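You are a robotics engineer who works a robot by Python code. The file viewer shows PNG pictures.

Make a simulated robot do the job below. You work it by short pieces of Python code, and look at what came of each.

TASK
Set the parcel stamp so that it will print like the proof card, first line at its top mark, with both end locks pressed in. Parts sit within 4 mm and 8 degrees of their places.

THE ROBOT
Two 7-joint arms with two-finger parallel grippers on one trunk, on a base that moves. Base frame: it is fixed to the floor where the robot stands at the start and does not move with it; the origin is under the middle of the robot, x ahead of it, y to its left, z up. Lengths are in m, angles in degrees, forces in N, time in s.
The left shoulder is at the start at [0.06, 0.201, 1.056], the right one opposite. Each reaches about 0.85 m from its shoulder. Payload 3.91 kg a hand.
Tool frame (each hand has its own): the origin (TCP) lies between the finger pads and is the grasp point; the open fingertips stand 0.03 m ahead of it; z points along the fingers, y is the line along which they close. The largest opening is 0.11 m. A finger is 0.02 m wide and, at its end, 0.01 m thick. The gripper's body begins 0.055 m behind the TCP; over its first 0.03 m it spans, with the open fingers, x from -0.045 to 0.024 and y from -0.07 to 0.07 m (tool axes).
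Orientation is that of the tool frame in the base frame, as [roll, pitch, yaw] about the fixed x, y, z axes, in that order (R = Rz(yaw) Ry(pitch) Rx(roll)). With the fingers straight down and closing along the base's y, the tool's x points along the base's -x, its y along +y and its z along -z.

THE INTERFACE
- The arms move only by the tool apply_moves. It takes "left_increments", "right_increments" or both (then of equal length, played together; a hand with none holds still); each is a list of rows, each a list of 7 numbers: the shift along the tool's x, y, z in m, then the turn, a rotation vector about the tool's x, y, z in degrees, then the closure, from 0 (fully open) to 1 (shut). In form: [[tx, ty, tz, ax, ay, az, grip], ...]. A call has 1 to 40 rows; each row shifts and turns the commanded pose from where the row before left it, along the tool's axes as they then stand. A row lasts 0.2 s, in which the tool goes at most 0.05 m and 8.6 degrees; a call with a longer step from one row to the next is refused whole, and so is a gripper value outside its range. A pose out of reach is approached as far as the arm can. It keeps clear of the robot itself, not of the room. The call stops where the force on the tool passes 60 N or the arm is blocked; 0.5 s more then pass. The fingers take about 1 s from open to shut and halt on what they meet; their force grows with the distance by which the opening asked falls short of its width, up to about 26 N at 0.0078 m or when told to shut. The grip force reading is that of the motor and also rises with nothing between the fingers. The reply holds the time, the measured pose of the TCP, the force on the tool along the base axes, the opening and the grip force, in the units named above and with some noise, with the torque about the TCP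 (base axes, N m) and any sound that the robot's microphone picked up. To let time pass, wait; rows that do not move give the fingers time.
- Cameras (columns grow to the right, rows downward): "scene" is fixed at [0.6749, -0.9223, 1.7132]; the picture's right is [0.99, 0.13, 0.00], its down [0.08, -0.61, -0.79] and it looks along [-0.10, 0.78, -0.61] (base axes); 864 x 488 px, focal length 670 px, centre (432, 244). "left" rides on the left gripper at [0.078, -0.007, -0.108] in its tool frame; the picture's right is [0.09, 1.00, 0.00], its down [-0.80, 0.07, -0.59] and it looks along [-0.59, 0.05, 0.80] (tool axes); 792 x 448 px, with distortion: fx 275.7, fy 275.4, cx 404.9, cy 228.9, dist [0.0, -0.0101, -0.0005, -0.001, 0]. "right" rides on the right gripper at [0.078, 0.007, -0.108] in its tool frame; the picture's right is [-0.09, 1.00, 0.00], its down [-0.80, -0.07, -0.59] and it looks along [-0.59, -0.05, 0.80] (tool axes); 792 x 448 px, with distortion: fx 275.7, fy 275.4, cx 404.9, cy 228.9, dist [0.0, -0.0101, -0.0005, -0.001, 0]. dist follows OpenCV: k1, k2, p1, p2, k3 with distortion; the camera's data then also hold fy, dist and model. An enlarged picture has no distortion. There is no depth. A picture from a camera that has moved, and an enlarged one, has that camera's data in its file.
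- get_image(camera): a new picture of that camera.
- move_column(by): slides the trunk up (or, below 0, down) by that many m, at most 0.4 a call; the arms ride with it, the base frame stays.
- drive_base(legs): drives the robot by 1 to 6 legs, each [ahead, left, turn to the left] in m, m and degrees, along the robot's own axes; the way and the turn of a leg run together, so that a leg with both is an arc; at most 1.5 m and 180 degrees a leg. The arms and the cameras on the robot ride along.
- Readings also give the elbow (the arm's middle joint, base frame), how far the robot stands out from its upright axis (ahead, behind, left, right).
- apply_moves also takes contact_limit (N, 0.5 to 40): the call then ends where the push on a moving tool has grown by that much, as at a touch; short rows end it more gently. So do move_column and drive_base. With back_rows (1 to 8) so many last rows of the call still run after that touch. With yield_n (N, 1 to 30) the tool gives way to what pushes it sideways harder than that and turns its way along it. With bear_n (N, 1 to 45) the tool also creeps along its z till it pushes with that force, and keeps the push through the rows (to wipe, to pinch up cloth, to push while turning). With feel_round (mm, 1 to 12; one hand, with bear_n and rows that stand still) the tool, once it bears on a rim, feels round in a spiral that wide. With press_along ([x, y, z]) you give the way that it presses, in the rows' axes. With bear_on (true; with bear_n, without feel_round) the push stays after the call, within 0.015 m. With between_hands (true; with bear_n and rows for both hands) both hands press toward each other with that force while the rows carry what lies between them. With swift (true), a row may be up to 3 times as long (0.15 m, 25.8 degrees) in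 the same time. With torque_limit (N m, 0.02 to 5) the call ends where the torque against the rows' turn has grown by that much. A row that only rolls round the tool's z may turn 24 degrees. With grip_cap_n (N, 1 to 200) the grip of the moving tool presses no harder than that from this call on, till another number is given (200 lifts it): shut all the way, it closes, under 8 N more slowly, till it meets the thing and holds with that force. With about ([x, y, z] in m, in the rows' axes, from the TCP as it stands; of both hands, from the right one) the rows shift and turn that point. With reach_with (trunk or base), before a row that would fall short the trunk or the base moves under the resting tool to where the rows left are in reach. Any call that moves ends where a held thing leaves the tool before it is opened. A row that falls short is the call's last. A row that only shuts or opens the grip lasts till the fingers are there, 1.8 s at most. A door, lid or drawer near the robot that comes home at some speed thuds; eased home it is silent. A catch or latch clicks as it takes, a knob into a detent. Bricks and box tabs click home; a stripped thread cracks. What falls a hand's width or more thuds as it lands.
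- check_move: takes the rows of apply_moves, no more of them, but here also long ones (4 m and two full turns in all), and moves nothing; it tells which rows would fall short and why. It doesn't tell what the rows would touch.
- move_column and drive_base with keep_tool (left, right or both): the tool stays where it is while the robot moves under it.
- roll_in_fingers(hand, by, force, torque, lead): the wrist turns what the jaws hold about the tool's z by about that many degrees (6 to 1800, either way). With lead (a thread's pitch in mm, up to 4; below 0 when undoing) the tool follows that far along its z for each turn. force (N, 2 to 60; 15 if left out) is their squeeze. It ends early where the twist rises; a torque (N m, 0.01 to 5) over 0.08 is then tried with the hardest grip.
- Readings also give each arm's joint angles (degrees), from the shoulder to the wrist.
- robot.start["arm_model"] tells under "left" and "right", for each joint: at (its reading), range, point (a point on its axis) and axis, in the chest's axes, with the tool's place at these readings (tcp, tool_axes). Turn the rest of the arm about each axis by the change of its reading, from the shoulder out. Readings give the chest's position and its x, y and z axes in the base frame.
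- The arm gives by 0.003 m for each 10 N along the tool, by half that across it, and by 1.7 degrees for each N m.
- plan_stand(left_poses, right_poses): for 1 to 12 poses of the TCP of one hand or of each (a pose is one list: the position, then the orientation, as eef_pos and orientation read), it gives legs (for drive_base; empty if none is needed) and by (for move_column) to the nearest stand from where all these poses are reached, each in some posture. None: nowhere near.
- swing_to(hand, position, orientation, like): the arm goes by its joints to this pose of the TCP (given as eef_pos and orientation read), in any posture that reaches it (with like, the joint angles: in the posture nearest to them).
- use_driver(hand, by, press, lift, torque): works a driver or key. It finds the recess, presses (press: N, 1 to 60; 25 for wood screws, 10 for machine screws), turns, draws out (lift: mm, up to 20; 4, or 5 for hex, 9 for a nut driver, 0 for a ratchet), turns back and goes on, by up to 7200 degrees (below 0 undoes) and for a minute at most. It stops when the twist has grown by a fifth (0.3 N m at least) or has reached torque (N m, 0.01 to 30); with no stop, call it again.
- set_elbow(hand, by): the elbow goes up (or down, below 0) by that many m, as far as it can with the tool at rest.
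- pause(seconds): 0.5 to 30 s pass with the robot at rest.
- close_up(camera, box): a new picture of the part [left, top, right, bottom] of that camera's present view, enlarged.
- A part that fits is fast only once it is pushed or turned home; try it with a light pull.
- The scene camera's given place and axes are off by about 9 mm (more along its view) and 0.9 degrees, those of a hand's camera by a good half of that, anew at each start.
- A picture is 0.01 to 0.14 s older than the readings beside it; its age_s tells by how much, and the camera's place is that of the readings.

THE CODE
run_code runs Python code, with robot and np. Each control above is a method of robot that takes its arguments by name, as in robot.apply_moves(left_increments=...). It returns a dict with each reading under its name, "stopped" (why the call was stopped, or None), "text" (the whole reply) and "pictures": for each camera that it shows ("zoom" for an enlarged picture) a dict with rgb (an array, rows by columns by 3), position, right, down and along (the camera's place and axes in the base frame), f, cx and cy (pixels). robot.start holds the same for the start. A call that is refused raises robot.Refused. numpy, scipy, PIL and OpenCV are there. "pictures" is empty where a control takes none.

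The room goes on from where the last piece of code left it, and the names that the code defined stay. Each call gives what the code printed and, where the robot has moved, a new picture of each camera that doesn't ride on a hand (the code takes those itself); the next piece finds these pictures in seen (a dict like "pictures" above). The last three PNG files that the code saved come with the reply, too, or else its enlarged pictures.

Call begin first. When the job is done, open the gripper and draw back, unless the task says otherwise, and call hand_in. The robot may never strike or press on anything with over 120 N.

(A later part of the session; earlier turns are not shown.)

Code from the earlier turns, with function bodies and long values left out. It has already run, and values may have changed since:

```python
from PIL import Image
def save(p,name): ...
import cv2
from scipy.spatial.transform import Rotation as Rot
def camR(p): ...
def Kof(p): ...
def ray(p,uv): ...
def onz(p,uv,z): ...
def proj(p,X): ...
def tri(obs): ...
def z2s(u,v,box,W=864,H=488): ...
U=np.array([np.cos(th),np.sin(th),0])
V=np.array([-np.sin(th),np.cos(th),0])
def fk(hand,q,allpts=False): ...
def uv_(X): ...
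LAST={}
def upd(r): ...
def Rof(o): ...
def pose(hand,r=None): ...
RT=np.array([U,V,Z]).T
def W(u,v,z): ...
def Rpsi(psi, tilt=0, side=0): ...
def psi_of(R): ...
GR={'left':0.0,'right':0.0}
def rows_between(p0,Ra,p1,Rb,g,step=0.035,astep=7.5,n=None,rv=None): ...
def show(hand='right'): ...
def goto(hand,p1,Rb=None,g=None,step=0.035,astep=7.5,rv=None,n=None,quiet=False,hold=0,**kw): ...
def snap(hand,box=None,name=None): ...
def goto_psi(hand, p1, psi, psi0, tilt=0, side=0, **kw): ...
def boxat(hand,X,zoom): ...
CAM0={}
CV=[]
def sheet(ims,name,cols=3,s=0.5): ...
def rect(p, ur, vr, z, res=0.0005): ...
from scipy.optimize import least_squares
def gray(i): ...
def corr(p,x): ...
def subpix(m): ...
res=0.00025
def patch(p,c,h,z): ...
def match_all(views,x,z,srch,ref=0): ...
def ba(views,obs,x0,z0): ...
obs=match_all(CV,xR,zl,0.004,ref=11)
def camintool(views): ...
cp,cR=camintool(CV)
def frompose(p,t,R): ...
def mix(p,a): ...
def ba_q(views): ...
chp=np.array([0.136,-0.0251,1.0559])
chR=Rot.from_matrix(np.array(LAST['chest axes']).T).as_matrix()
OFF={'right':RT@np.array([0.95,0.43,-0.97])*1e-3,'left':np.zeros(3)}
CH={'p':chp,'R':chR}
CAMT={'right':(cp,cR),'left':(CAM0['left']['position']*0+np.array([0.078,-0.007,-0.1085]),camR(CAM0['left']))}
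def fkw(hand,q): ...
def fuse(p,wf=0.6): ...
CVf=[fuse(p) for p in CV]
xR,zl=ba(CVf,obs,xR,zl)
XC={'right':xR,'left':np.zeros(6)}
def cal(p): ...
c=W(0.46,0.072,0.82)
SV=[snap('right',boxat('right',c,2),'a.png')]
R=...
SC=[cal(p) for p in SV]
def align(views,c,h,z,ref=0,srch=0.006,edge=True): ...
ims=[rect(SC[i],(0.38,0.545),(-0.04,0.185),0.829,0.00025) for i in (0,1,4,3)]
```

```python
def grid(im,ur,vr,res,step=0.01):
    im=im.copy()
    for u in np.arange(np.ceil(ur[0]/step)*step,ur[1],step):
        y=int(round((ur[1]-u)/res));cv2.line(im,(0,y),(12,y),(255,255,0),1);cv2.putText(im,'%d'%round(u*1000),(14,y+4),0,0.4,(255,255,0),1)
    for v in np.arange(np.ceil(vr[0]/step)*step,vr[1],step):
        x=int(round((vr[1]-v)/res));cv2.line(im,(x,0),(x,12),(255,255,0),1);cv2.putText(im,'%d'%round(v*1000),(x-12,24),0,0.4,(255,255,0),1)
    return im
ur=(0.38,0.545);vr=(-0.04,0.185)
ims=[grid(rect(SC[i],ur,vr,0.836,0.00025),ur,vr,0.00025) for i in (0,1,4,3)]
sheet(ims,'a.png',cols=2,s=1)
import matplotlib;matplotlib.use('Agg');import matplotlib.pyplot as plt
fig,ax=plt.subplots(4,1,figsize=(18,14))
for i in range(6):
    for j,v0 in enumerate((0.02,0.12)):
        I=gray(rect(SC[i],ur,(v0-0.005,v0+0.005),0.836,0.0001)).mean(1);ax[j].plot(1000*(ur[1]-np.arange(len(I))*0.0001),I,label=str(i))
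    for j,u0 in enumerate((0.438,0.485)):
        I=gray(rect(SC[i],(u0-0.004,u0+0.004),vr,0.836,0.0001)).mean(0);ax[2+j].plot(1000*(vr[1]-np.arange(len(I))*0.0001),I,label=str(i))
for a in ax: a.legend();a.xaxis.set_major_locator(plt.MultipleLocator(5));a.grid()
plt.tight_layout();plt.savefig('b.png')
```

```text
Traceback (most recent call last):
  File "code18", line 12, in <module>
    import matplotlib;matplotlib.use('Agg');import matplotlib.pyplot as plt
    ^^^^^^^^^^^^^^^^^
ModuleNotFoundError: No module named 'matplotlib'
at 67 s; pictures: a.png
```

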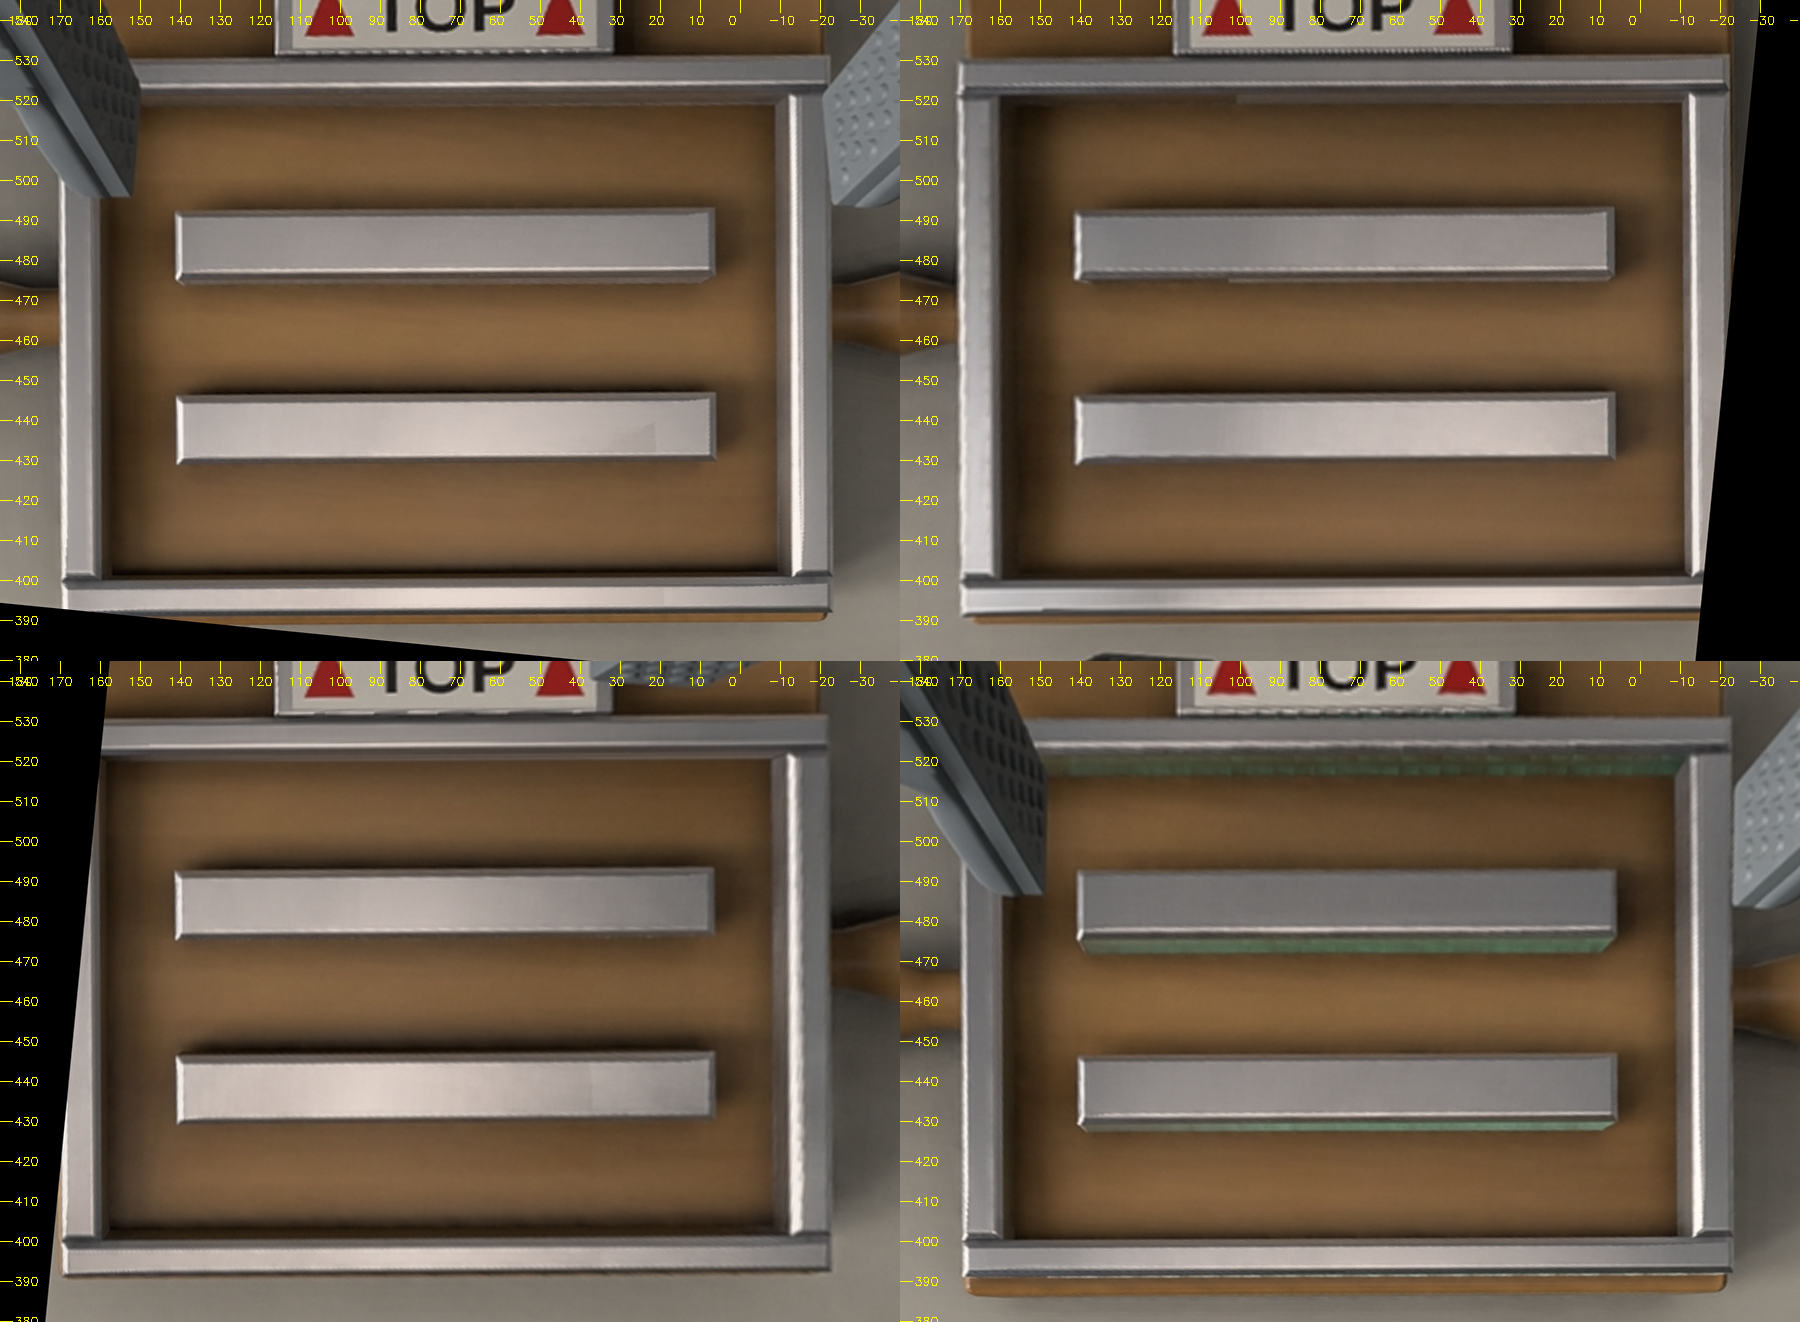

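```python
goto('right',W(0.46,0.09,1.0))
goto('right',W(0.48,-0.2,1.0),Rpsi(-30))
TV=[]
goto_psi('right',W(0.5,-0.28,0.98),90,-30)
for u in (0.49,0.58,0.67,0.76):
    cc=W(u,-0.295,0.826);R=Rpsi(90,14)
    r=goto('right',cc-0.135*R[:,2],R);upd(robot.pause(seconds=0.5))
    TV.append(snap('right',boxat('right',cc,1.8)))
    TV.append(snap('right',boxat('right',cc-V*0.045,3)))
    TV.append(snap('right',boxat('right',cc+V*0.045,3)))
sheet([p['rgb'] for p in TV[::3]],'a.png',cols=2,s=1)
```

```text
right uvz [0.4585 0.0906 0.9985] psi -90.0 zaxis [-0.003  0.    -1.   ] F [0.0, 0.0, 0.3] w 0.11 gf 0.1 q [-62.4, 47.7, -13.0, 85.9, -2.8, 63.1, 144.3] stop None t 68.0
right uvz [ 0.4801 -0.202   1.0014] psi -30.2 zaxis [-0.     0.006 -1.   ] F [0.2, 0.5, -0.4] w 0.11 gf 0.2 q [-30.2, 14.9, -11.6, 116.8, -18.8, 56.5, 61.1] stop None t 70.3
right uvz [ 0.5016 -0.2781  0.9786] psi 90.3 zaxis [ 0.004 -0.003 -1.   ] F [-0.1, -0.1, -1.1] w 0.11 gf 0.1 q [-5.2, 14.4, 0.6, 116.1, -25.3, 54.2, -68.2] stop None t 74.2
right uvz [ 0.4896 -0.2644  0.9585] psi 89.8 zaxis [-0.003 -0.239 -0.971] F [0.2, -0.4, 0.0] w 0.11 gf 0.1 q [-15.5, 20.5, -0.6, 119.2, -39.3, 57.3, -47.5] stop None t 75.0
right uvz [ 0.5819 -0.2617  0.955 ] psi 89.8 zaxis [-0.001 -0.242 -0.97 ] F [-1.2, -0.5, 0.3] w 0.11 gf 0.0 q [-12.4, 32.0, -0.8, 100.7, -38.1, 61.3, -54.7] stop None t 76.5
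right uvz [ 0.6711 -0.2611  0.9568] psi 90.3 zaxis [ 0.001 -0.242 -0.97 ] F [0.0, 0.2, -0.2] w 0.11 gf 0.0 q [-9.7, 43.5, -0.1, 79.1, -36.3, 68.4, -63.1] stop None t 78.0
right uvz [ 0.7591 -0.2647  0.9569] psi 89.9 zaxis [-0.002 -0.242 -0.97 ] F [-0.2, -0.2, 0.3] w 0.11 gf 0.1 q [-7.7, 58.1, 0.4, 50.6, -34.7, 79.2, -72.2] stop None t 79.5
at 80 s; pictures: scene, a.png
```

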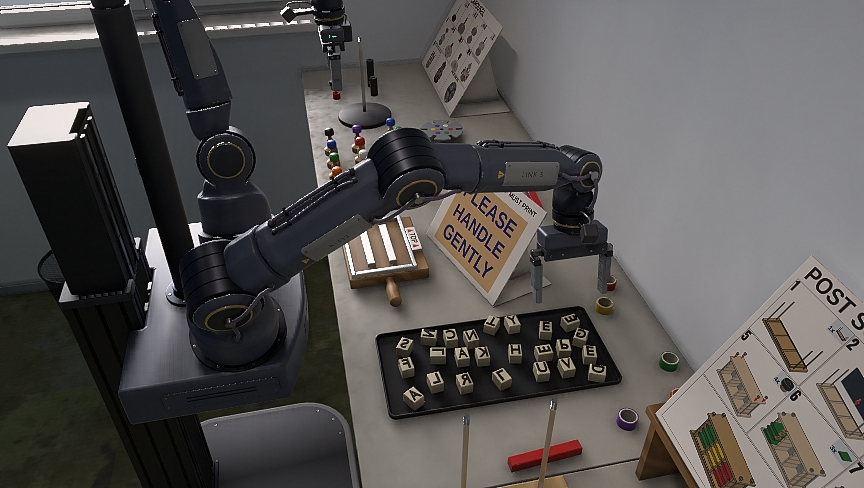

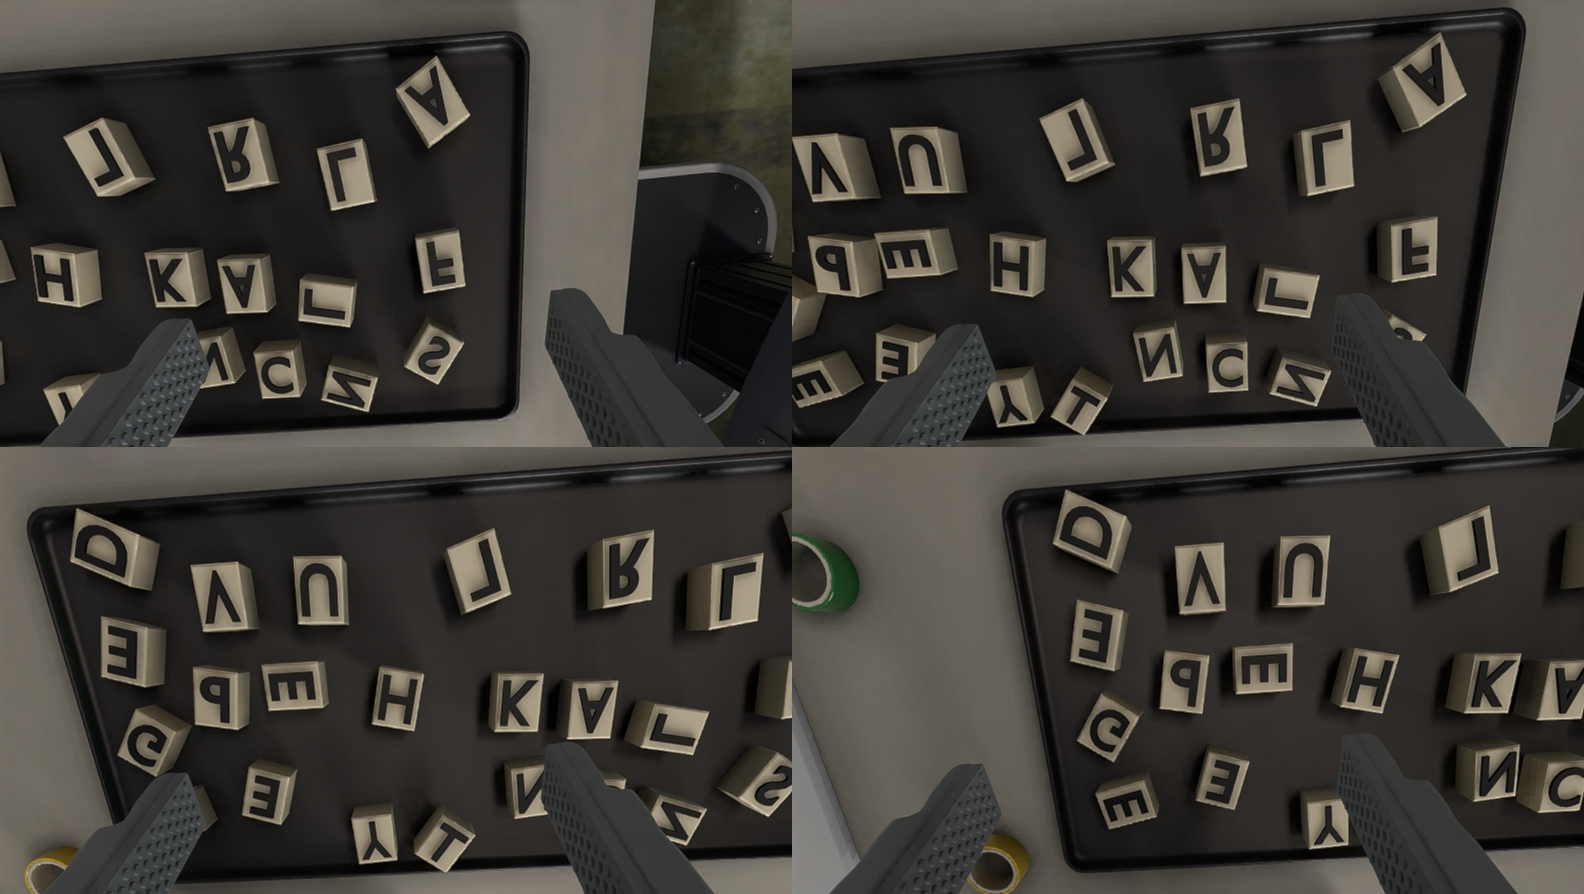

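```python
goto_psi('right',W(0.72,-0.31,0.98),-90,90)
for u in (0.76,0.67,0.58,0.49):
    cc=W(u,-0.27,0.826);R=Rpsi(-90,12)
    r=goto('right',cc-0.145*R[:,2],R);upd(robot.pause(seconds=0.5))
    TV.append(snap('right',boxat('right',cc,1.8)))
    TV.append(snap('right',boxat('right',cc-V*0.04,3)))
    TV.append(snap('right',boxat('right',cc+V*0.04,3)))
TC=[cal(p) for p in TV]
def mosaic(views,ur,vr,z,res):
    us=np.arange(ur[1],ur[0],-res);vs=np.arange(vr[1],vr[0],-res);vv,uu=np.meshgrid(vs,us)
    best=np.full(uu.shape,1e9);out=np.zeros(uu.shape+(3,),np.uint8)
    for p in views:
        I=rect(p,ur,vr,z,res);q=dict(p);q['rgb']=np.full(p['rgb'].shape,255,np.uint8);M=rect(q,ur,vr,z,res)[...,0]>254
        o=uv_(p['position']);d=np.hypot(uu-o[0],vv-o[1])/(o[2]-z)-p['f']*1e-5
        d[~M]=1e9;m=d<best;out[m]=I[m];best[m]=d[m]
    return out
ur=(0.40,0.85);vr=(-0.41,-0.17)
M=mosaic(TC,ur,vr,0.8255,0.0003)
Image.fromarray(grid(M,ur,vr,0.0003,0.02)).save('a.png')
```

```text
right uvz [ 0.7389 -0.2862  0.9698] psi -0.0 zaxis [-0.005  0.002 -1.   ] F [0.0, -0.4, 0.6] w 0.11 gf 0.0 q [-6.4, 50.6, -9.6, 57.4, -13.2, 73.1, 4.9] stop None t 83.0
right uvz [ 0.7194 -0.3104  0.9803] psi -89.9 zaxis [ 0.007 -0.003 -1.   ] F [0.3, -0.4, 0.4] w 0.11 gf 0.0 q [-14.7, 47.9, -28.8, 63.6, 1.0, 69.9, 85.0] stop None t 85.9
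right uvz [ 0.7592 -0.3018  0.9659] psi -89.8 zaxis [-0.007  0.208 -0.978] F [0.2, -0.5, -0.6] w 0.11 gf 0.1 q [-5.0, 55.4, -22.0, 48.1, 10.2, 77.8, 80.6] stop None t 86.8
right uvz [ 0.6714 -0.2977  0.9702] psi -90.0 zaxis [ 0.002  0.21  -0.978] F [0.4, 0.8, -0.6] w 0.11 gf 0.0 q [-10.8, 39.7, -23.8, 77.4, 7.7, 64.3, 79.3] stop None t 88.3
right uvz [ 0.5791 -0.2975  0.9658] psi -90.4 zaxis [-0.     0.21  -0.978] F [0.2, -0.2, -0.1] w 0.11 gf 0.1 q [-15.1, 26.6, -26.3, 100.0, 4.3, 54.5, 79.9] stop None t 89.8
right uvz [ 0.4905 -0.3007  0.969 ] psi -90.0 zaxis [ 0.007  0.205 -0.979] F [0.2, 0.0, -0.5] w 0.11 gf 0.1 q [-19.6, 12.8, -29.2, 118.2, -2.4, 48.8, 83.1] stop None t 91.4
at 92 s; pictures: scene, a.png
```

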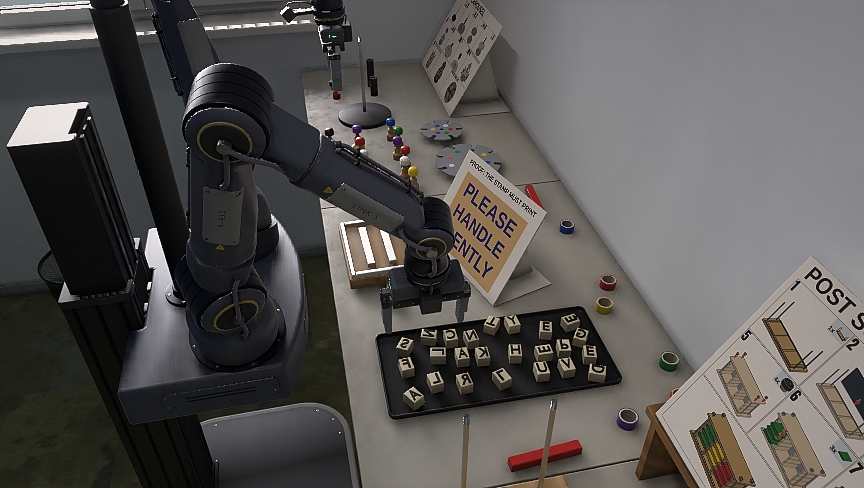

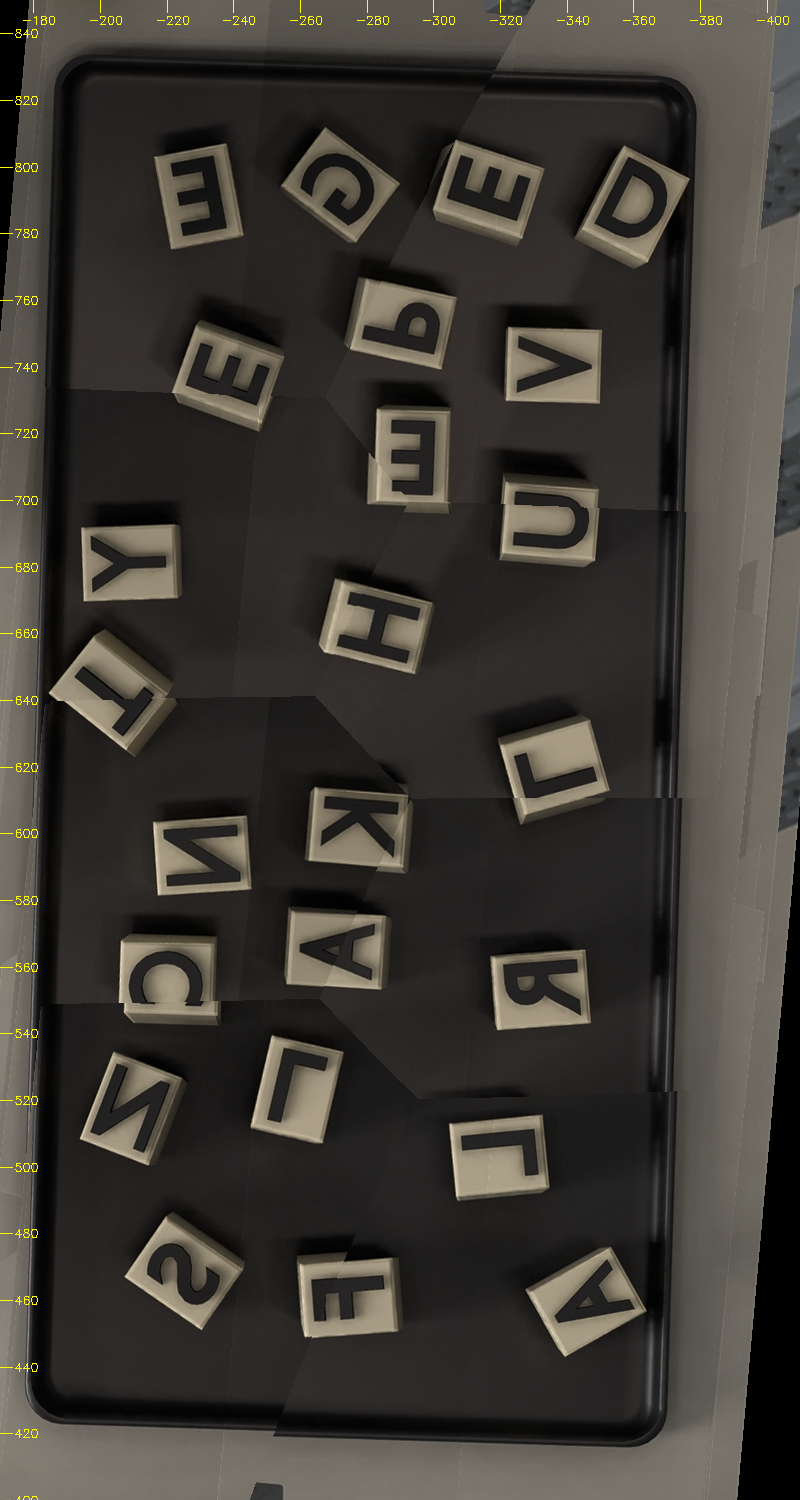

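```python
from scipy.ndimage import map_coordinates,gaussian_filter1d
BI={'E2':(791,-230,10),'G':(795,-272,55),'E4':(793,-317,-105),'D':(789,-360,150),'E1':(739,-239,-110),'P':(753,-291,-103),'V':(740,-336,90),'E3':(713,-293,0),'U':(693,-335,90),'Y':(681,-209,92),'T':(643,-204,-130),'H':(663,-283,73),'L3':(619,-336,-73),'K':(602,-277,85),'N2':(594,-230,94),'A1':(566,-271,88),'C':(556,-221,90),'R':(553,-332,94),'N1':(518,-210,-22),'L1':(523,-259,168),'L2':(503,-320,94),'S':(469,-225,55),'F':(461,-275,90),'A2':(460,-346,118)}
BL={k:np.array([v[0]/1000,v[1]/1000,v[2]]) for k,v in BI.items()}
def axes(a):
    a=np.radians(a);up=U*np.cos(a)+V*np.sin(a);lf=-U*np.sin(a)+V*np.cos(a);return up,lf
def edge_obs(p,b,z,L=0.028,Wd=0.022,sr=0.0025,only_sil=True):
    if 'g' not in p: p['g']=gray(p['rgb'])
    up,lf=axes(b[2]);c=W(b[0],b[1],z);out=[]
    for ei,(n,t,dn,dt) in enumerate([(up,lf,L/2,Wd/2),(-up,lf,L/2,Wd/2),(lf,up,Wd/2,L/2),(-lf,up,Wd/2,L/2)]):
        vw=p['position']-(c+n*dn)
        if only_sil and (vw@n)/vw[2]>-0.0: continue
        for s in (-0.6,-0.2,0.2,0.6):
            ds=np.arange(-sr,sr,0.0001)
            pts=[c+n*(dn+d)+t*(dt*s+e) for d in ds for e in(-0.001,0,0.001)]
            uv=proj(p,pts)
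            if uv[:,0].min()<2 or uv[:,1].min()<2 or uv[:,0].max()>789 or uv[:,1].max()>445: continue
            I=map_coordinates(p['g'],[uv[:,1],uv[:,0]],order=1).reshape(-1,3).mean(1)
            if I[-3:].mean()>70 or I.max()<100: continue
            lo=I[-5:].mean();j=np.where(I>max(lo+40,0.75*I.max()))[0]
            if not len(j): continue
            hi=I[max(0,j[-1]-3):j[-1]+1].mean();thr=(lo+hi)/2
            j=np.where(I>thr)[0][-1]
            if j>=len(I)-2: continue
            d=ds[j]+0.0001*(I[j]-thr)/(I[j]-I[j+1])
            X=c+n*(dn+d)+t*dt*s
            out.append((ei,p['position'],X-p['position']))
    return out
def fit_block(views,b,z,L=0.028,Wd=0.022,free=False,maxang=0.5,sr=0.0025):
    for it in range(2):
        ob=[]
        for p in views:
            o=uv_(p['position'])
            if np.hypot(o[0]-b[0],o[1]-b[1])/(o[2]-z)<maxang: ob+=edge_obs(p,b,z,L,Wd,sr)
        E=np.array([o[0] for o in ob]);O=np.array([o[1] for o in ob]);D=np.array([o[2] for o in ob])
        def f(y):
            l,w=(y[3],y[4]) if free else (L,Wd)
            up,lf=axes(y[2]);X=O+D*((z-O[:,2])/D[:,2])[:,None]-W(y[0],y[1],z)
            return 1000*(np.einsum('ij,ij->i',X,np.array([up,-up,lf,-lf])[E])-np.array([l,l,w,w])[E]/2)
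        s=least_squares(f,np.r_[b,[L,Wd] if free else []],loss='soft_l1',f_scale=0.3,x_scale=np.r_[1e-3,1e-3,1,[1e-3,1e-3] if free else []]);b=s.x[:3]
    return s.x,np.sqrt(np.median(s.fun**2)),np.bincount(E,minlength=4)
for k in BL:
    x,e,n=fit_block(TC,BL[k],0.8245,free=True);print(k,(x*[1000,1000,1,1000,1000]).round(1),round(e,2),n)
```

```text
E2 [ 793.5 -229.3   11.    23.9   23. ] 0.09 [ 8  0 22  2]
G [ 744.  -233.8   53.1   28.6   22. ] 0.19 [24 12  0  0]
E4 [ 773.2 -308.9 -108.3   28.    30. ] 0.14 [ 0  0 18  0]
D [ 782.7 -424.6   63.3   28.    20.1] 0.0 [0 0 2 0]
E1 [ 738.  -238.3 -109.8   28.4   23.5] 0.13 [12 32 16 17]
P [ 753.3 -291.3 -102.    28.8   23.1] 0.24 [15 16 33 20]
V [ 736.4 -488.4   88.4   28.    23.1] 0.31 [ 0  0 12 18]
E3 [ 713.3 -294.    -1.5   29.3   23. ] 0.22 [25 20 20 21]
U [ 689.7 -381.6   85.3   28.    23.3] 0.22 [ 0  0 16 16]
Y [ 681.3 -213.    92.3   38.    23.1] 0.35 [32  0 24 24]
T [ 642.5 -202.6 -128.4   28.4   23.3] 0.14 [ 8 23  8 24]
H [ 662.  -283.3   76.2   28.4   23.5] 0.46 [24 39 43 22]
L3 [ 619.5 -336.2  -74.2   29.5   22.6] 0.29 [36  4 16 28]
K [ 601.8 -277.2   85.4   29.1   22.9] 0.39 [16 30 33 29]
N2 [ 593.4 -231.2   94.1   30.    23. ] 0.26 [39  8 17 24]
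A1 [ 565.1 -270.7   86.6   28.3   23. ] 0.21 [24 32 38 28]
C [ 556.3 -231.5   88.5   38.9   22.8] 0.16 [ 2  0 15 16]
R [ 552.5 -314.2   88.2   28.    22.4] 0.13 [0 0 8 4]
N1 [ 517.6 -207.9  -21.    28.8   21.7] 0.45 [16 32 32  8]
L1 [ 523.  -258.3  167.2   29.1   21.8] 0.26 [20 18 24 24]
L2 [ 503.4 -319.5   95.7   28.3   22.4] 0.26 [20 27 24 18]
S [ 566.  -293.1   55.1   28.2   22. ] 0.05 [16 11  0  0]
F [ 463.6 -273.9   94.9   28.7   22. ] 0.29 [14  7  0  0]
A2 [ 442.4 -355.3  118.    29.4   22. ] 0.12 [2 6 0 0]
at 92 s; pictures: none, as the robot has not moved
```

```python
for k in BL:
    x,e,n=fit_block(TC,BL[k],0.8245,L=0.0286,Wd=0.0228,maxang=0.6);print(k,(x*[1000,1000,1]).round(1),round(e,2),n)
    if np.hypot(*(x[:2]-BL[k][:2]))<0.003: BL[k]=x
def topix(X,ur,vr,res): X=np.array(X);return np.stack([(vr[1]-X@V)/res,(ur[1]-X@U)/res],-1)
def quad(c,a,b): return [c+a+b,c+a-b,c-a-b,c-a+b]
O=M.copy()
for k,b in BL.items():
    up,lf=axes(b[2]);c=W(b[0],b[1],0)
    cv2.polylines(O,[np.int32(topix(quad(c,up*.014,lf*.011),ur,vr,.0003)*8)],True,(0,255,0),1,cv2.LINE_AA,3)
    if k in 'VUKCRF': continue
    cv2.arrowedLine(O,tuple(np.int32(topix(c,ur,vr,.0003))),tuple(np.int32(topix(c+up*.013,ur,vr,.0003))),(255,0,0),2)
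    for s in(1,-1): cv2.polylines(O,[np.int32(topix(quad(c+s*up*.0225,up*.005,lf*.01),ur,vr,.0003)*8)],True,(0,200,255),1,cv2.LINE_AA,3)
Image.fromarray(grid(O,ur,vr,0.0003,0.02)).save('a.png')
def blockview(k,views,z=0.8262,res=0.0001,h=0.02):
    b=BL[k];up,lf=axes(b[2]);c=W(b[0],b[1],z)
    best=None
    for p in views:
        o=uv_(p['position']);uv=proj(p,c)[0]
        if not(50<uv[0]<742 and 50<uv[1]<398): continue
        d=np.hypot(o[0]-b[0],o[1]-b[1])-p['f']*2e-5
        if best is None or d<best[0]: best=(d,p)
    p=best[1];s=np.arange(h,-h,-res);ll,uu=np.meshgrid(s,s)
    uv=proj(p,(c+uu[...,None]*up+ll[...,None]*lf).reshape(-1,3)).reshape(len(s),len(s),2).astype(np.float32)
    return cv2.remap(p['rgb'],uv[...,0],uv[...,1],cv2.INTER_CUBIC)
LINES=[['P','L1','E1','A1','S','E2'],['H','A2','N1','D','L2','E3'],['G','E4','N2','T','L3','Y']]
sheet([blockview(k,TC) for l in LINES for k in l[::-1]],'b.png',cols=6,s=0.7)
```

```text
E2 [ 791.8 -229.6   11.1] 0.35 [19  0 22  2]
G [ 794.9 -271.9   53.2] 0.29 [28 12  0 27]
E4 [ 793.3 -316.7 -108. ] 0.29 [19 16 27  0]
D [ 788.9 -360.8  153.6] 0.28 [ 0 20 14  4]
E1 [ 738.1 -238.4 -109.9] 0.24 [12 36 20 17]
P [ 753.3 -291.3 -102. ] 0.32 [15 16 33 20]
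V [ 740.7 -336.5   88.3] 0.35 [ 0 32 16 24]
E3 [ 713.4 -294.1   -1.7] 0.37 [28 20 24 21]
U [ 693.7 -335.2   85.1] 0.36 [ 4 36 16 24]
Y [ 681.2 -208.4   92.4] 0.28 [40  0 24 24]
T [ 642.7 -202.9 -128.4] 0.33 [12 30 20 34]
H [ 661.9 -283.3   76.1] 0.44 [24 39 42 23]
L3 [ 619.5 -336.5  -74.2] 0.29 [36  4 24 28]
K [ 601.7 -277.4   85.4] 0.43 [27 30 37 32]
N2 [ 593.4 -230.8   94. ] 0.37 [48  8 17 24]
A1 [ 565.1 -270.7   86.5] 0.26 [24 32 38 28]
C [ 556.6 -220.2   88.3] 0.28 [36  0 22 16]
R [ 553.  -332.5   94.3] 0.38 [ 0 35 20 16]
N1 [ 517.5 -208.1  -21. ] 0.39 [16 32 32  8]
L1 [ 523.  -258.3  167.2] 0.45 [24 19 24 28]
L2 [ 503.4 -319.4   95.8] 0.37 [21 26 28 18]
S [ 468.  -224.8   55.1] 0.19 [16 12 22  0]
F [ 460.8 -274.    94.3] 0.36 [15 13 30  9]
A2 [ 459.9 -346.1  119.6] 0.1 [ 4 16 20  0]
at 92 s; pictures: a.png, b.png
```

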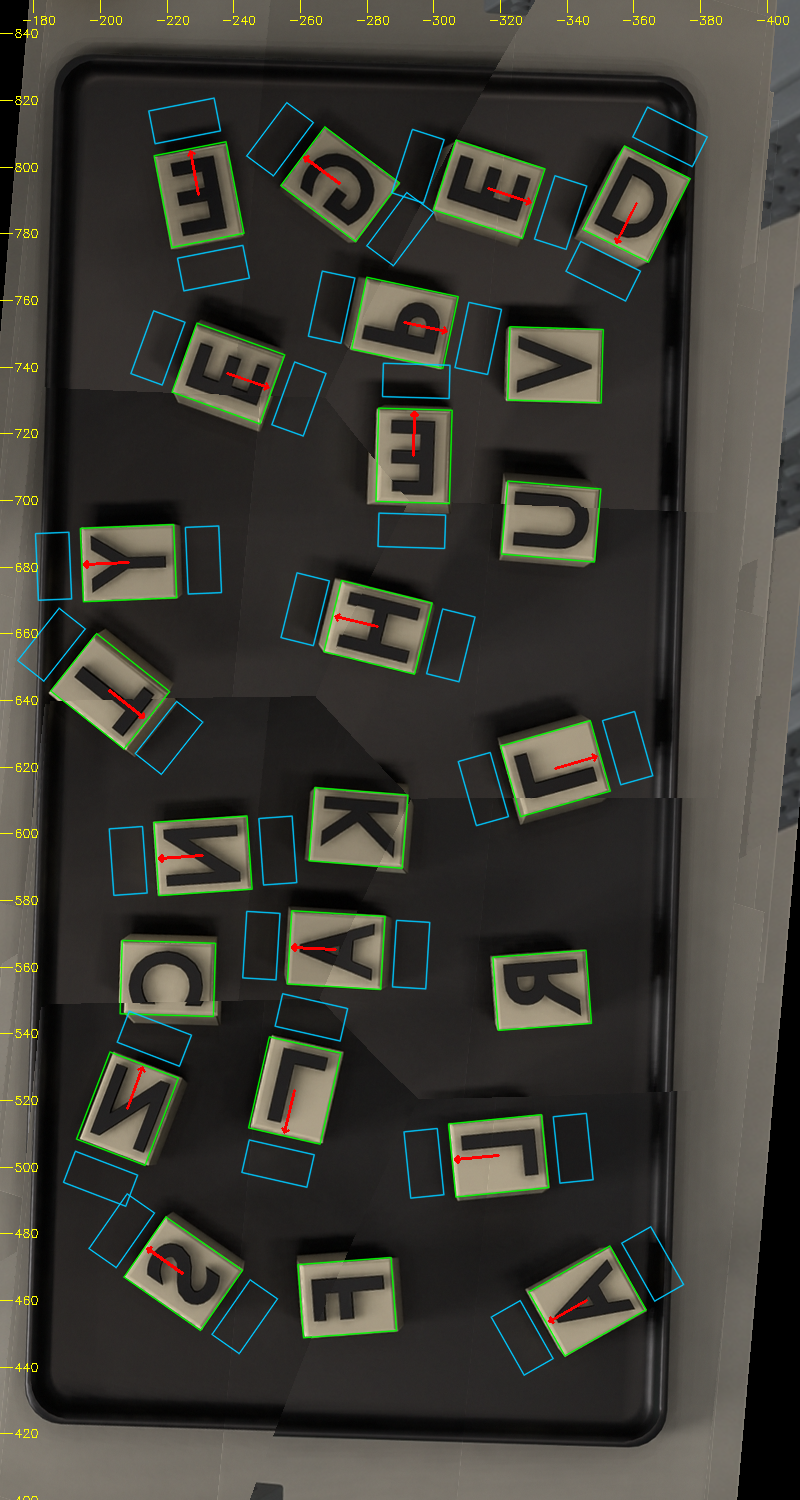

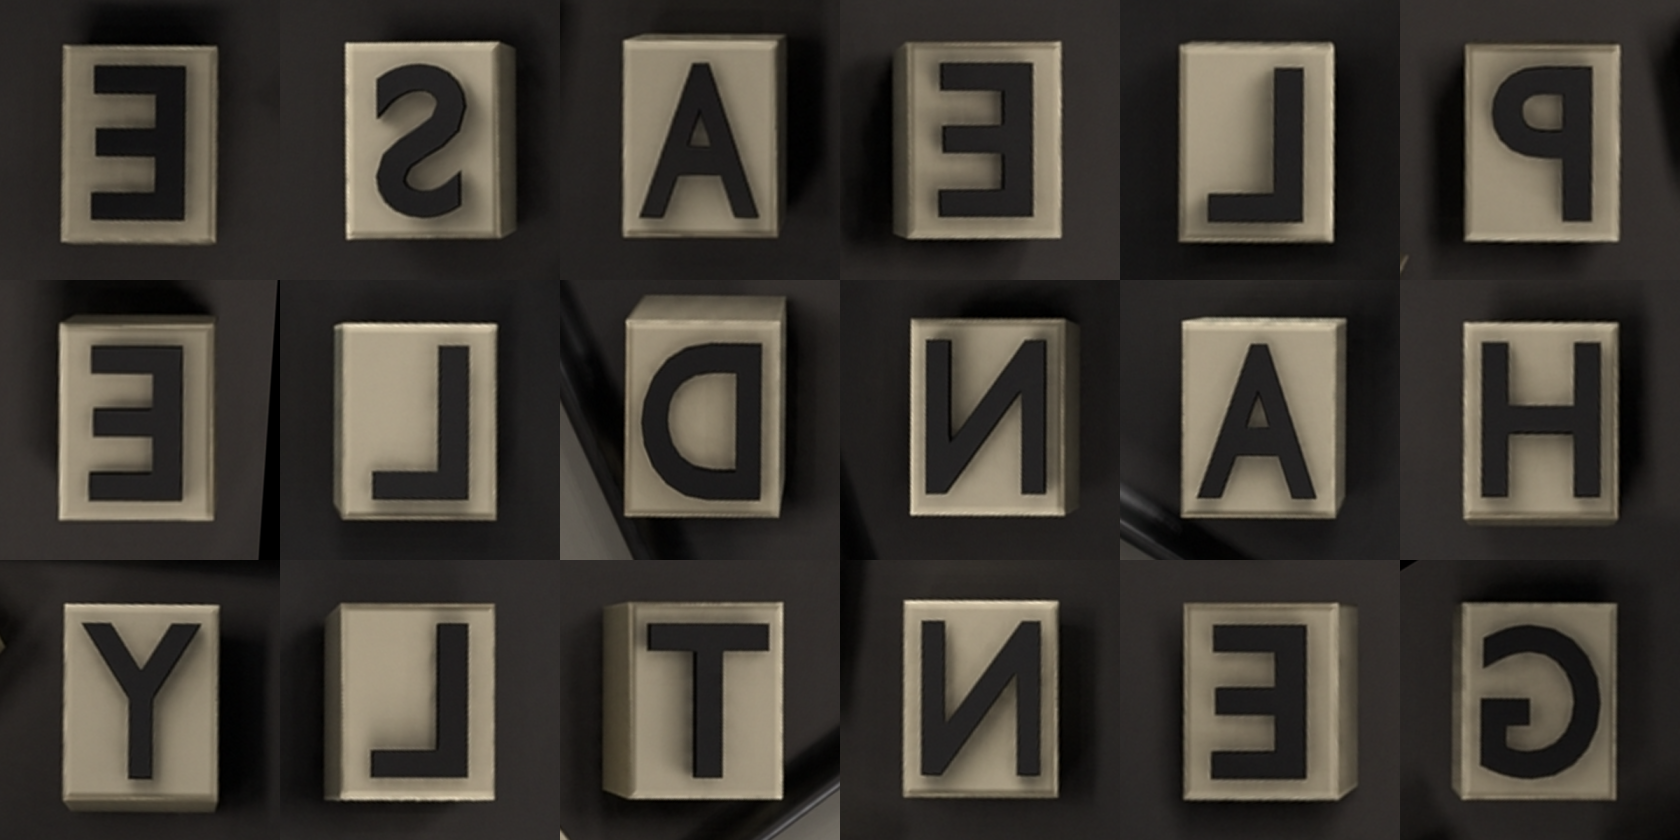

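```python
BL['S'][2]-=180
def gw(w): return float(1-w/0.11)
def grip(hand,w,n=1,**kw):
    GR[hand]=gw(w);r=upd(robot.apply_moves(**{hand+'_increments':[[0,0,0,0,0,0,GR[hand]]]*n},**kw));return r
goto('right',W(0.59,-0.32,0.93),Rpsi(0))
def drawfingers(p,w):
    q=cal(p);I=p['rgb'].copy()
    for s in(1,-1):
        pts=[[x,s*(w/2+y),z] for x,y,z in[(0.01,0,0.0),(0.01,0,0.03),(-0.01,0,0.03),(0.01,0,0.03),(0.01,0.01,0.03),(0.01,0.01,0.0)]]
        uv=proj(q,q['tcp']+np.array(pts)@q['Rt'].T)
        cv2.polylines(I,[np.int32(uv*8)],False,(255,0,0),1,cv2.LINE_AA,3)
    return I
ims=[];FP=[]
for w,zm in((0.11,2.2),(0.036,5),(0.0,5)):
    grip('right',w,2);upd(robot.pause(seconds=0.5));show()
    t,R=pose('right');p=snap('right',boxat('right',t+R@np.array([0.01,-0.008,0.015]),zm));FP.append(p);ims.append(drawfingers(p,LAST['right_gripper_width']))
ims.append(snap('right')['rgb'])
sheet(ims,'a.png',cols=2,s=1)
```

```text
right uvz [ 0.5908 -0.3213  0.929 ] psi 0.3 zaxis [-0.007  0.003 -1.   ] F [-0.5, -0.3, 0.1] w 0.11 gf 0.0 q [-5.7, 30.7, -12.5, 99.5, -17.7, 50.3, 6.5] stop None t 94.9
right uvz [ 0.5904 -0.3212  0.929 ] psi 0.3 zaxis [-0.005  0.002 -1.   ] F [-0.5, 0.1, 0.2] w 0.11 gf 0.0 q [-5.7, 30.7, -12.6, 99.5, -17.7, 50.2, 6.7] stop None t 95.8
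right uvz [ 0.5905 -0.3208  0.9289] psi 0.2 zaxis [-0.002 -0.002 -1.   ] F [0.2, 0.1, 0.1] w 0.036 gf 0.0 q [-5.9, 30.6, -12.7, 99.8, -17.9, 49.9, 7.0] stop None t 97.7
right uvz [ 0.5903 -0.3214  0.9273] psi 0.2 zaxis [-0.002  0.003 -1.   ] F [0.2, 0.6, 0.1] w 0.0 gf 20.5 q [-5.6, 30.6, -12.6, 99.8, -17.7, 49.8, 6.6] stop None t 99.4
Traceback (most recent call last):
  File "code23", line 19, in <module>
    sheet(ims,'a.png',cols=2,s=1)
    ~~~~~^^^^^^^^^^^^^^^^^^^^^^^^
  File "code11", line 32, in sheet
    Image.fromarray(np.vstack([np.hstack(ims[i:i+cols]) for i in range(0,len(ims),cols)])).save(name)
                               ~~~~~~~~~^^^^^^^^^^^^^^^
ValueError: all the input array dimensions except for the concatenation axis must match exactly, but along dimension 0, the array at index 0 has size 447 and the array at index 1 has size 448
at 99 s; pictures: scene, 155_zoom.png, 158_zoom.png, 161_zoom.png
```

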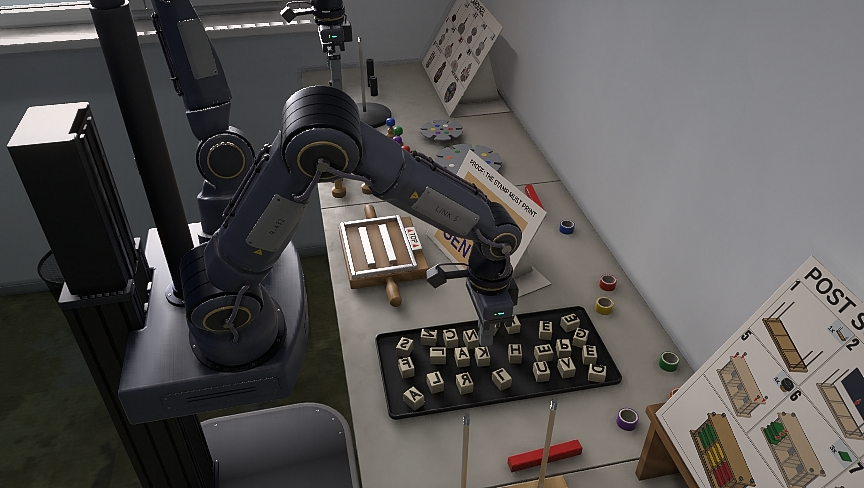

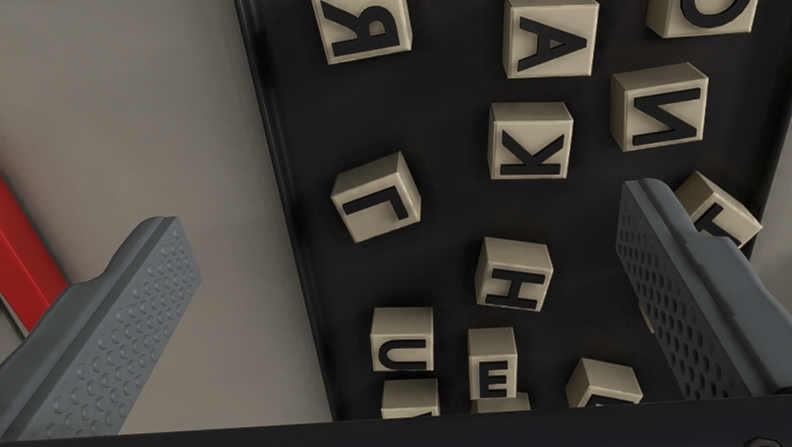

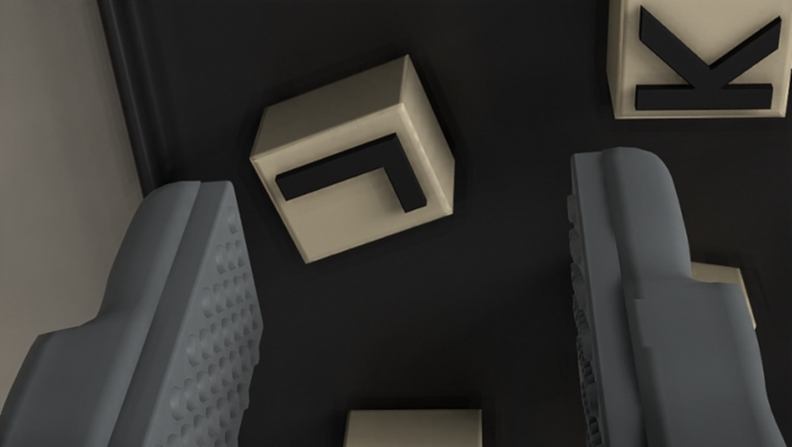

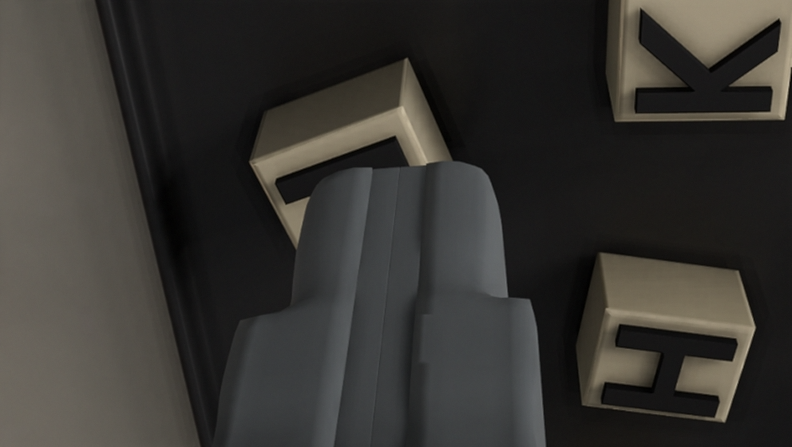

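```python
def sheet(ims,name,cols=3,s=0.5):
    ims=[cv2.resize(i,None,fx=s,fy=s,interpolation=cv2.INTER_AREA) if s!=1 else i for i in ims]
    H=max(i.shape[0] for i in ims);Wd=max(i.shape[1] for i in ims)
    ims=[np.pad(i,((0,H-i.shape[0]),(0,Wd-i.shape[1]),(0,0))) for i in ims]
    while len(ims)%cols: ims.append(np.zeros_like(ims[0]))
    Image.fromarray(np.vstack([np.hstack(ims[i:i+cols]) for i in range(0,len(ims),cols)])).save(name)
sheet(ims,'a.png',cols=2,s=1)
def intool(p):
    q=cal(p);o=dict(q);R=q['Rt']
    o['position']=R.T@(q['position']-q['tcp'])
    for k in('right','down','along'): o[k]=R.T@q[k]
    return o
print(intool(FP[0])['position'])
for i,pts in enumerate([[(178,216),(622,182),(201,277),(616,254)],[(231,181),(572,154),(262,325)],[(401,167),(383,300),(372,440)]]):
    for uv in pts: print(i,uv,onz(intool(FP[i]),uv,0.03)*1000)
```

```text
[ 0.0768  0.0153 -0.107 ]
0 (178, 216) [  9.8557 -56.3261  30.    ]
0 (622, 182) [ 8.171  55.9531 30.    ]
0 (201, 277) [ -9.0041 -56.6014  30.    ]
0 (616, 254) [-12.8541  56.1948  30.    ]
1 (231, 181) [  9.29   -19.0888  30.    ]
1 (572, 154) [ 8.8279 18.846  30.    ]
1 (262, 325) [ -9.8826 -19.3543  30.    ]
2 (401, 167) [ 9.1236 -0.0595 30.    ]
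2 (383, 300) [-7.8352 -4.48   30.    ]
2 (372, 440) [-28.4674  -8.8271  30.    ]
at 99 s; pictures: a.png
```

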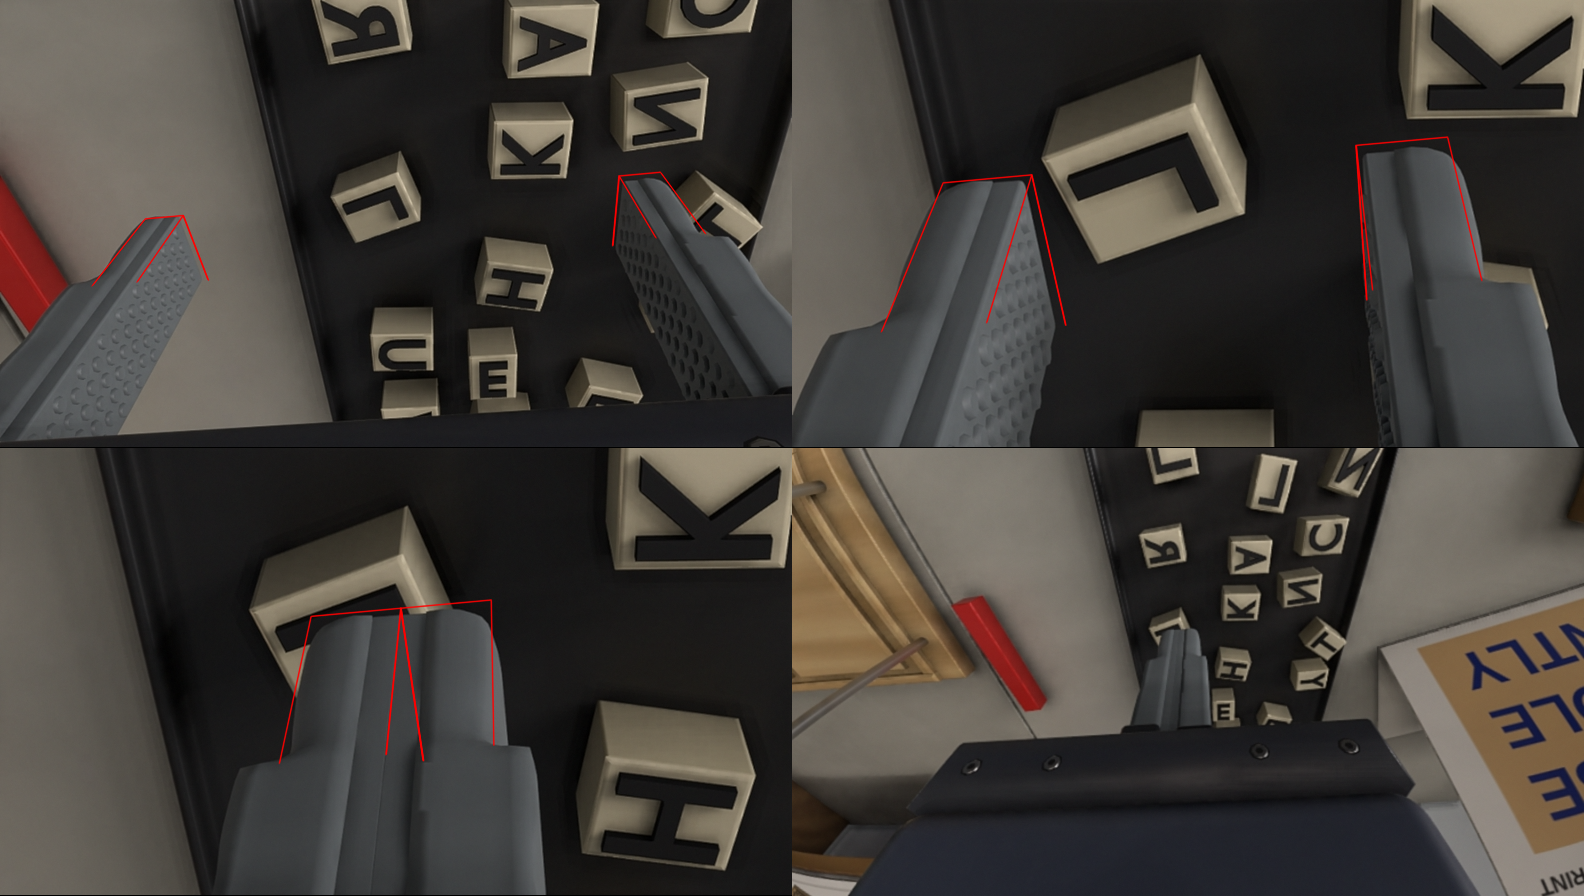

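```python
def pose_raw(hand): return np.array(LAST[hand+'_eef_pos']),Rof(LAST[hand+'_orientation'])
def pose(hand,r=None):
    t2,R2=pose_raw(hand);t1,R1=fkw(hand,LAST[hand+'_joint angles'])
    return 0.65*t1+0.35*t2,Rot.from_matrix([R1,R2]).mean([0.5,0.5]).as_matrix()
def snap(hand,box=None,name=None):
    if box is None: p=robot.get_image(camera=hand)['pictures'][hand]
    else: p=robot.close_up(camera=hand,box=[int(round(b)) for b in box])['pictures']['zoom']
    p=dict(p)
    if hand!='scene': p['tcp'],p['Rt']=pose_raw(hand);p['hand']=hand;p['q']=LAST[hand+'_joint angles'];p['w']=LAST[hand+'_gripper_width']
    if name: save(p,name)
    return p
grip('right',0.004)
goto('right',W(0.657,-0.335,0.875),Rpsi(0))
goto('right',W(0.657,-0.335,0.845),Rpsi(0))
r=goto('right',W(0.657,-0.335,0.818),Rpsi(0),step=0.0015,contact_limit=2.5)
print(r['text'])
r=upd(robot.pause(seconds=0.7));show()
```

```text
right uvz [ 0.6579 -0.335   0.8751] psi 0.2 zaxis [-0.002  0.002 -1.   ] F [0.0, 1.3, 0.5] w 0.0041 gf 0.0 q [-0.3, 44.6, -11.3, 84.6, -15.6, 49.8, 2.7] stop None t 101.6
right uvz [ 0.6577 -0.3354  0.8448] psi -0.3 zaxis [ 0.001  0.001 -1.   ] F [0.1, -0.5, 0.7] w 0.0041 gf 0.0 q [0.8, 47.8, -11.6, 84.9, -15.7, 45.9, 3.2] stop None t 102.2
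STOPPED stopped in row 10 (right hand): the force on the tool changed by as much as was asked; the commanded pose now lies on the row's line, as far along as the tool got
right uvz [ 0.6567 -0.3348  0.8342] psi -0.3 zaxis [ 0.001  0.001 -1.   ] F [0.0, 0.1, -0.2] w 0.0041 gf 0.1 q [1.1, 49.0, -11.7, 85.1, -15.8, 44.4, 3.4] stop stopped in row 10 (right hand): the force on the tool changed by as much as was asked; the commanded pose now lies on the row's line, as far along as the tool got t 104.7
time_s: 104.7
left_eef_pos: [0.2803, 0.4769, 1.1291]
left_orientation: [180.0, 0.1, -161.0]
left_force: [-0.5, -0.6, 0.3]
left_torque: [0.0, -0.04, 0.01]
left_gripper_width: 0.11
left_grip_force: 0.0
left_joint angles: [4.9, -7.8, -17.4, 96.8, -20.9, 83.0, -21.7]
left_elbow: [0.0427, 0.2745, 1.3736]
right_eef_pos: [0.7298, -0.1027, 0.8342]
right_orientation: [179.9, 0.0, -161.3]
right_force: [0.0, 0.1, -0.2]
right_torque: [0.01, 0.02, 0.01]
right_gripper_width: 0.0041
right_grip_force: 0.1
right_joint angles: [1.1, 49.0, -11.7, 85.1, -15.8, 44.4, 3.4]
right_elbow: [0.5238, -0.1872, 1.266]
right joints allow a turn about the tool's z of: [220.0, -200.0]
trunk travel left (down, up): [-0.5, 0.09]
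robot x, y, heading: [0.1353, -0.025, 19.6]
stands out: [0.581, 0.287, 0.494, 0.339]
chest position: [0.1365, -0.0251, 1.0552]
chest axes: [[0.9422, 0.3349, -0.0016], [-0.3349, 0.9422, -0.0003], [0.0014, 0.0009, 1.0]]
stopped in row 10 (right hand): the force on the tool changed by as much as was asked; the commanded pose now lies on the row's line, as far along as the tool got
right uvz [ 0.6568 -0.3348  0.8342] psi -0.3 zaxis [ 0.001  0.001 -1.   ] F [-1.0, 0.3, -0.6] w 0.0041 gf 0.0 q [1.1, 49.0, -11.7, 85.1, -15.8, 44.4, 3.3] stop None t 105.4
at 105 s; pictures: scene
```

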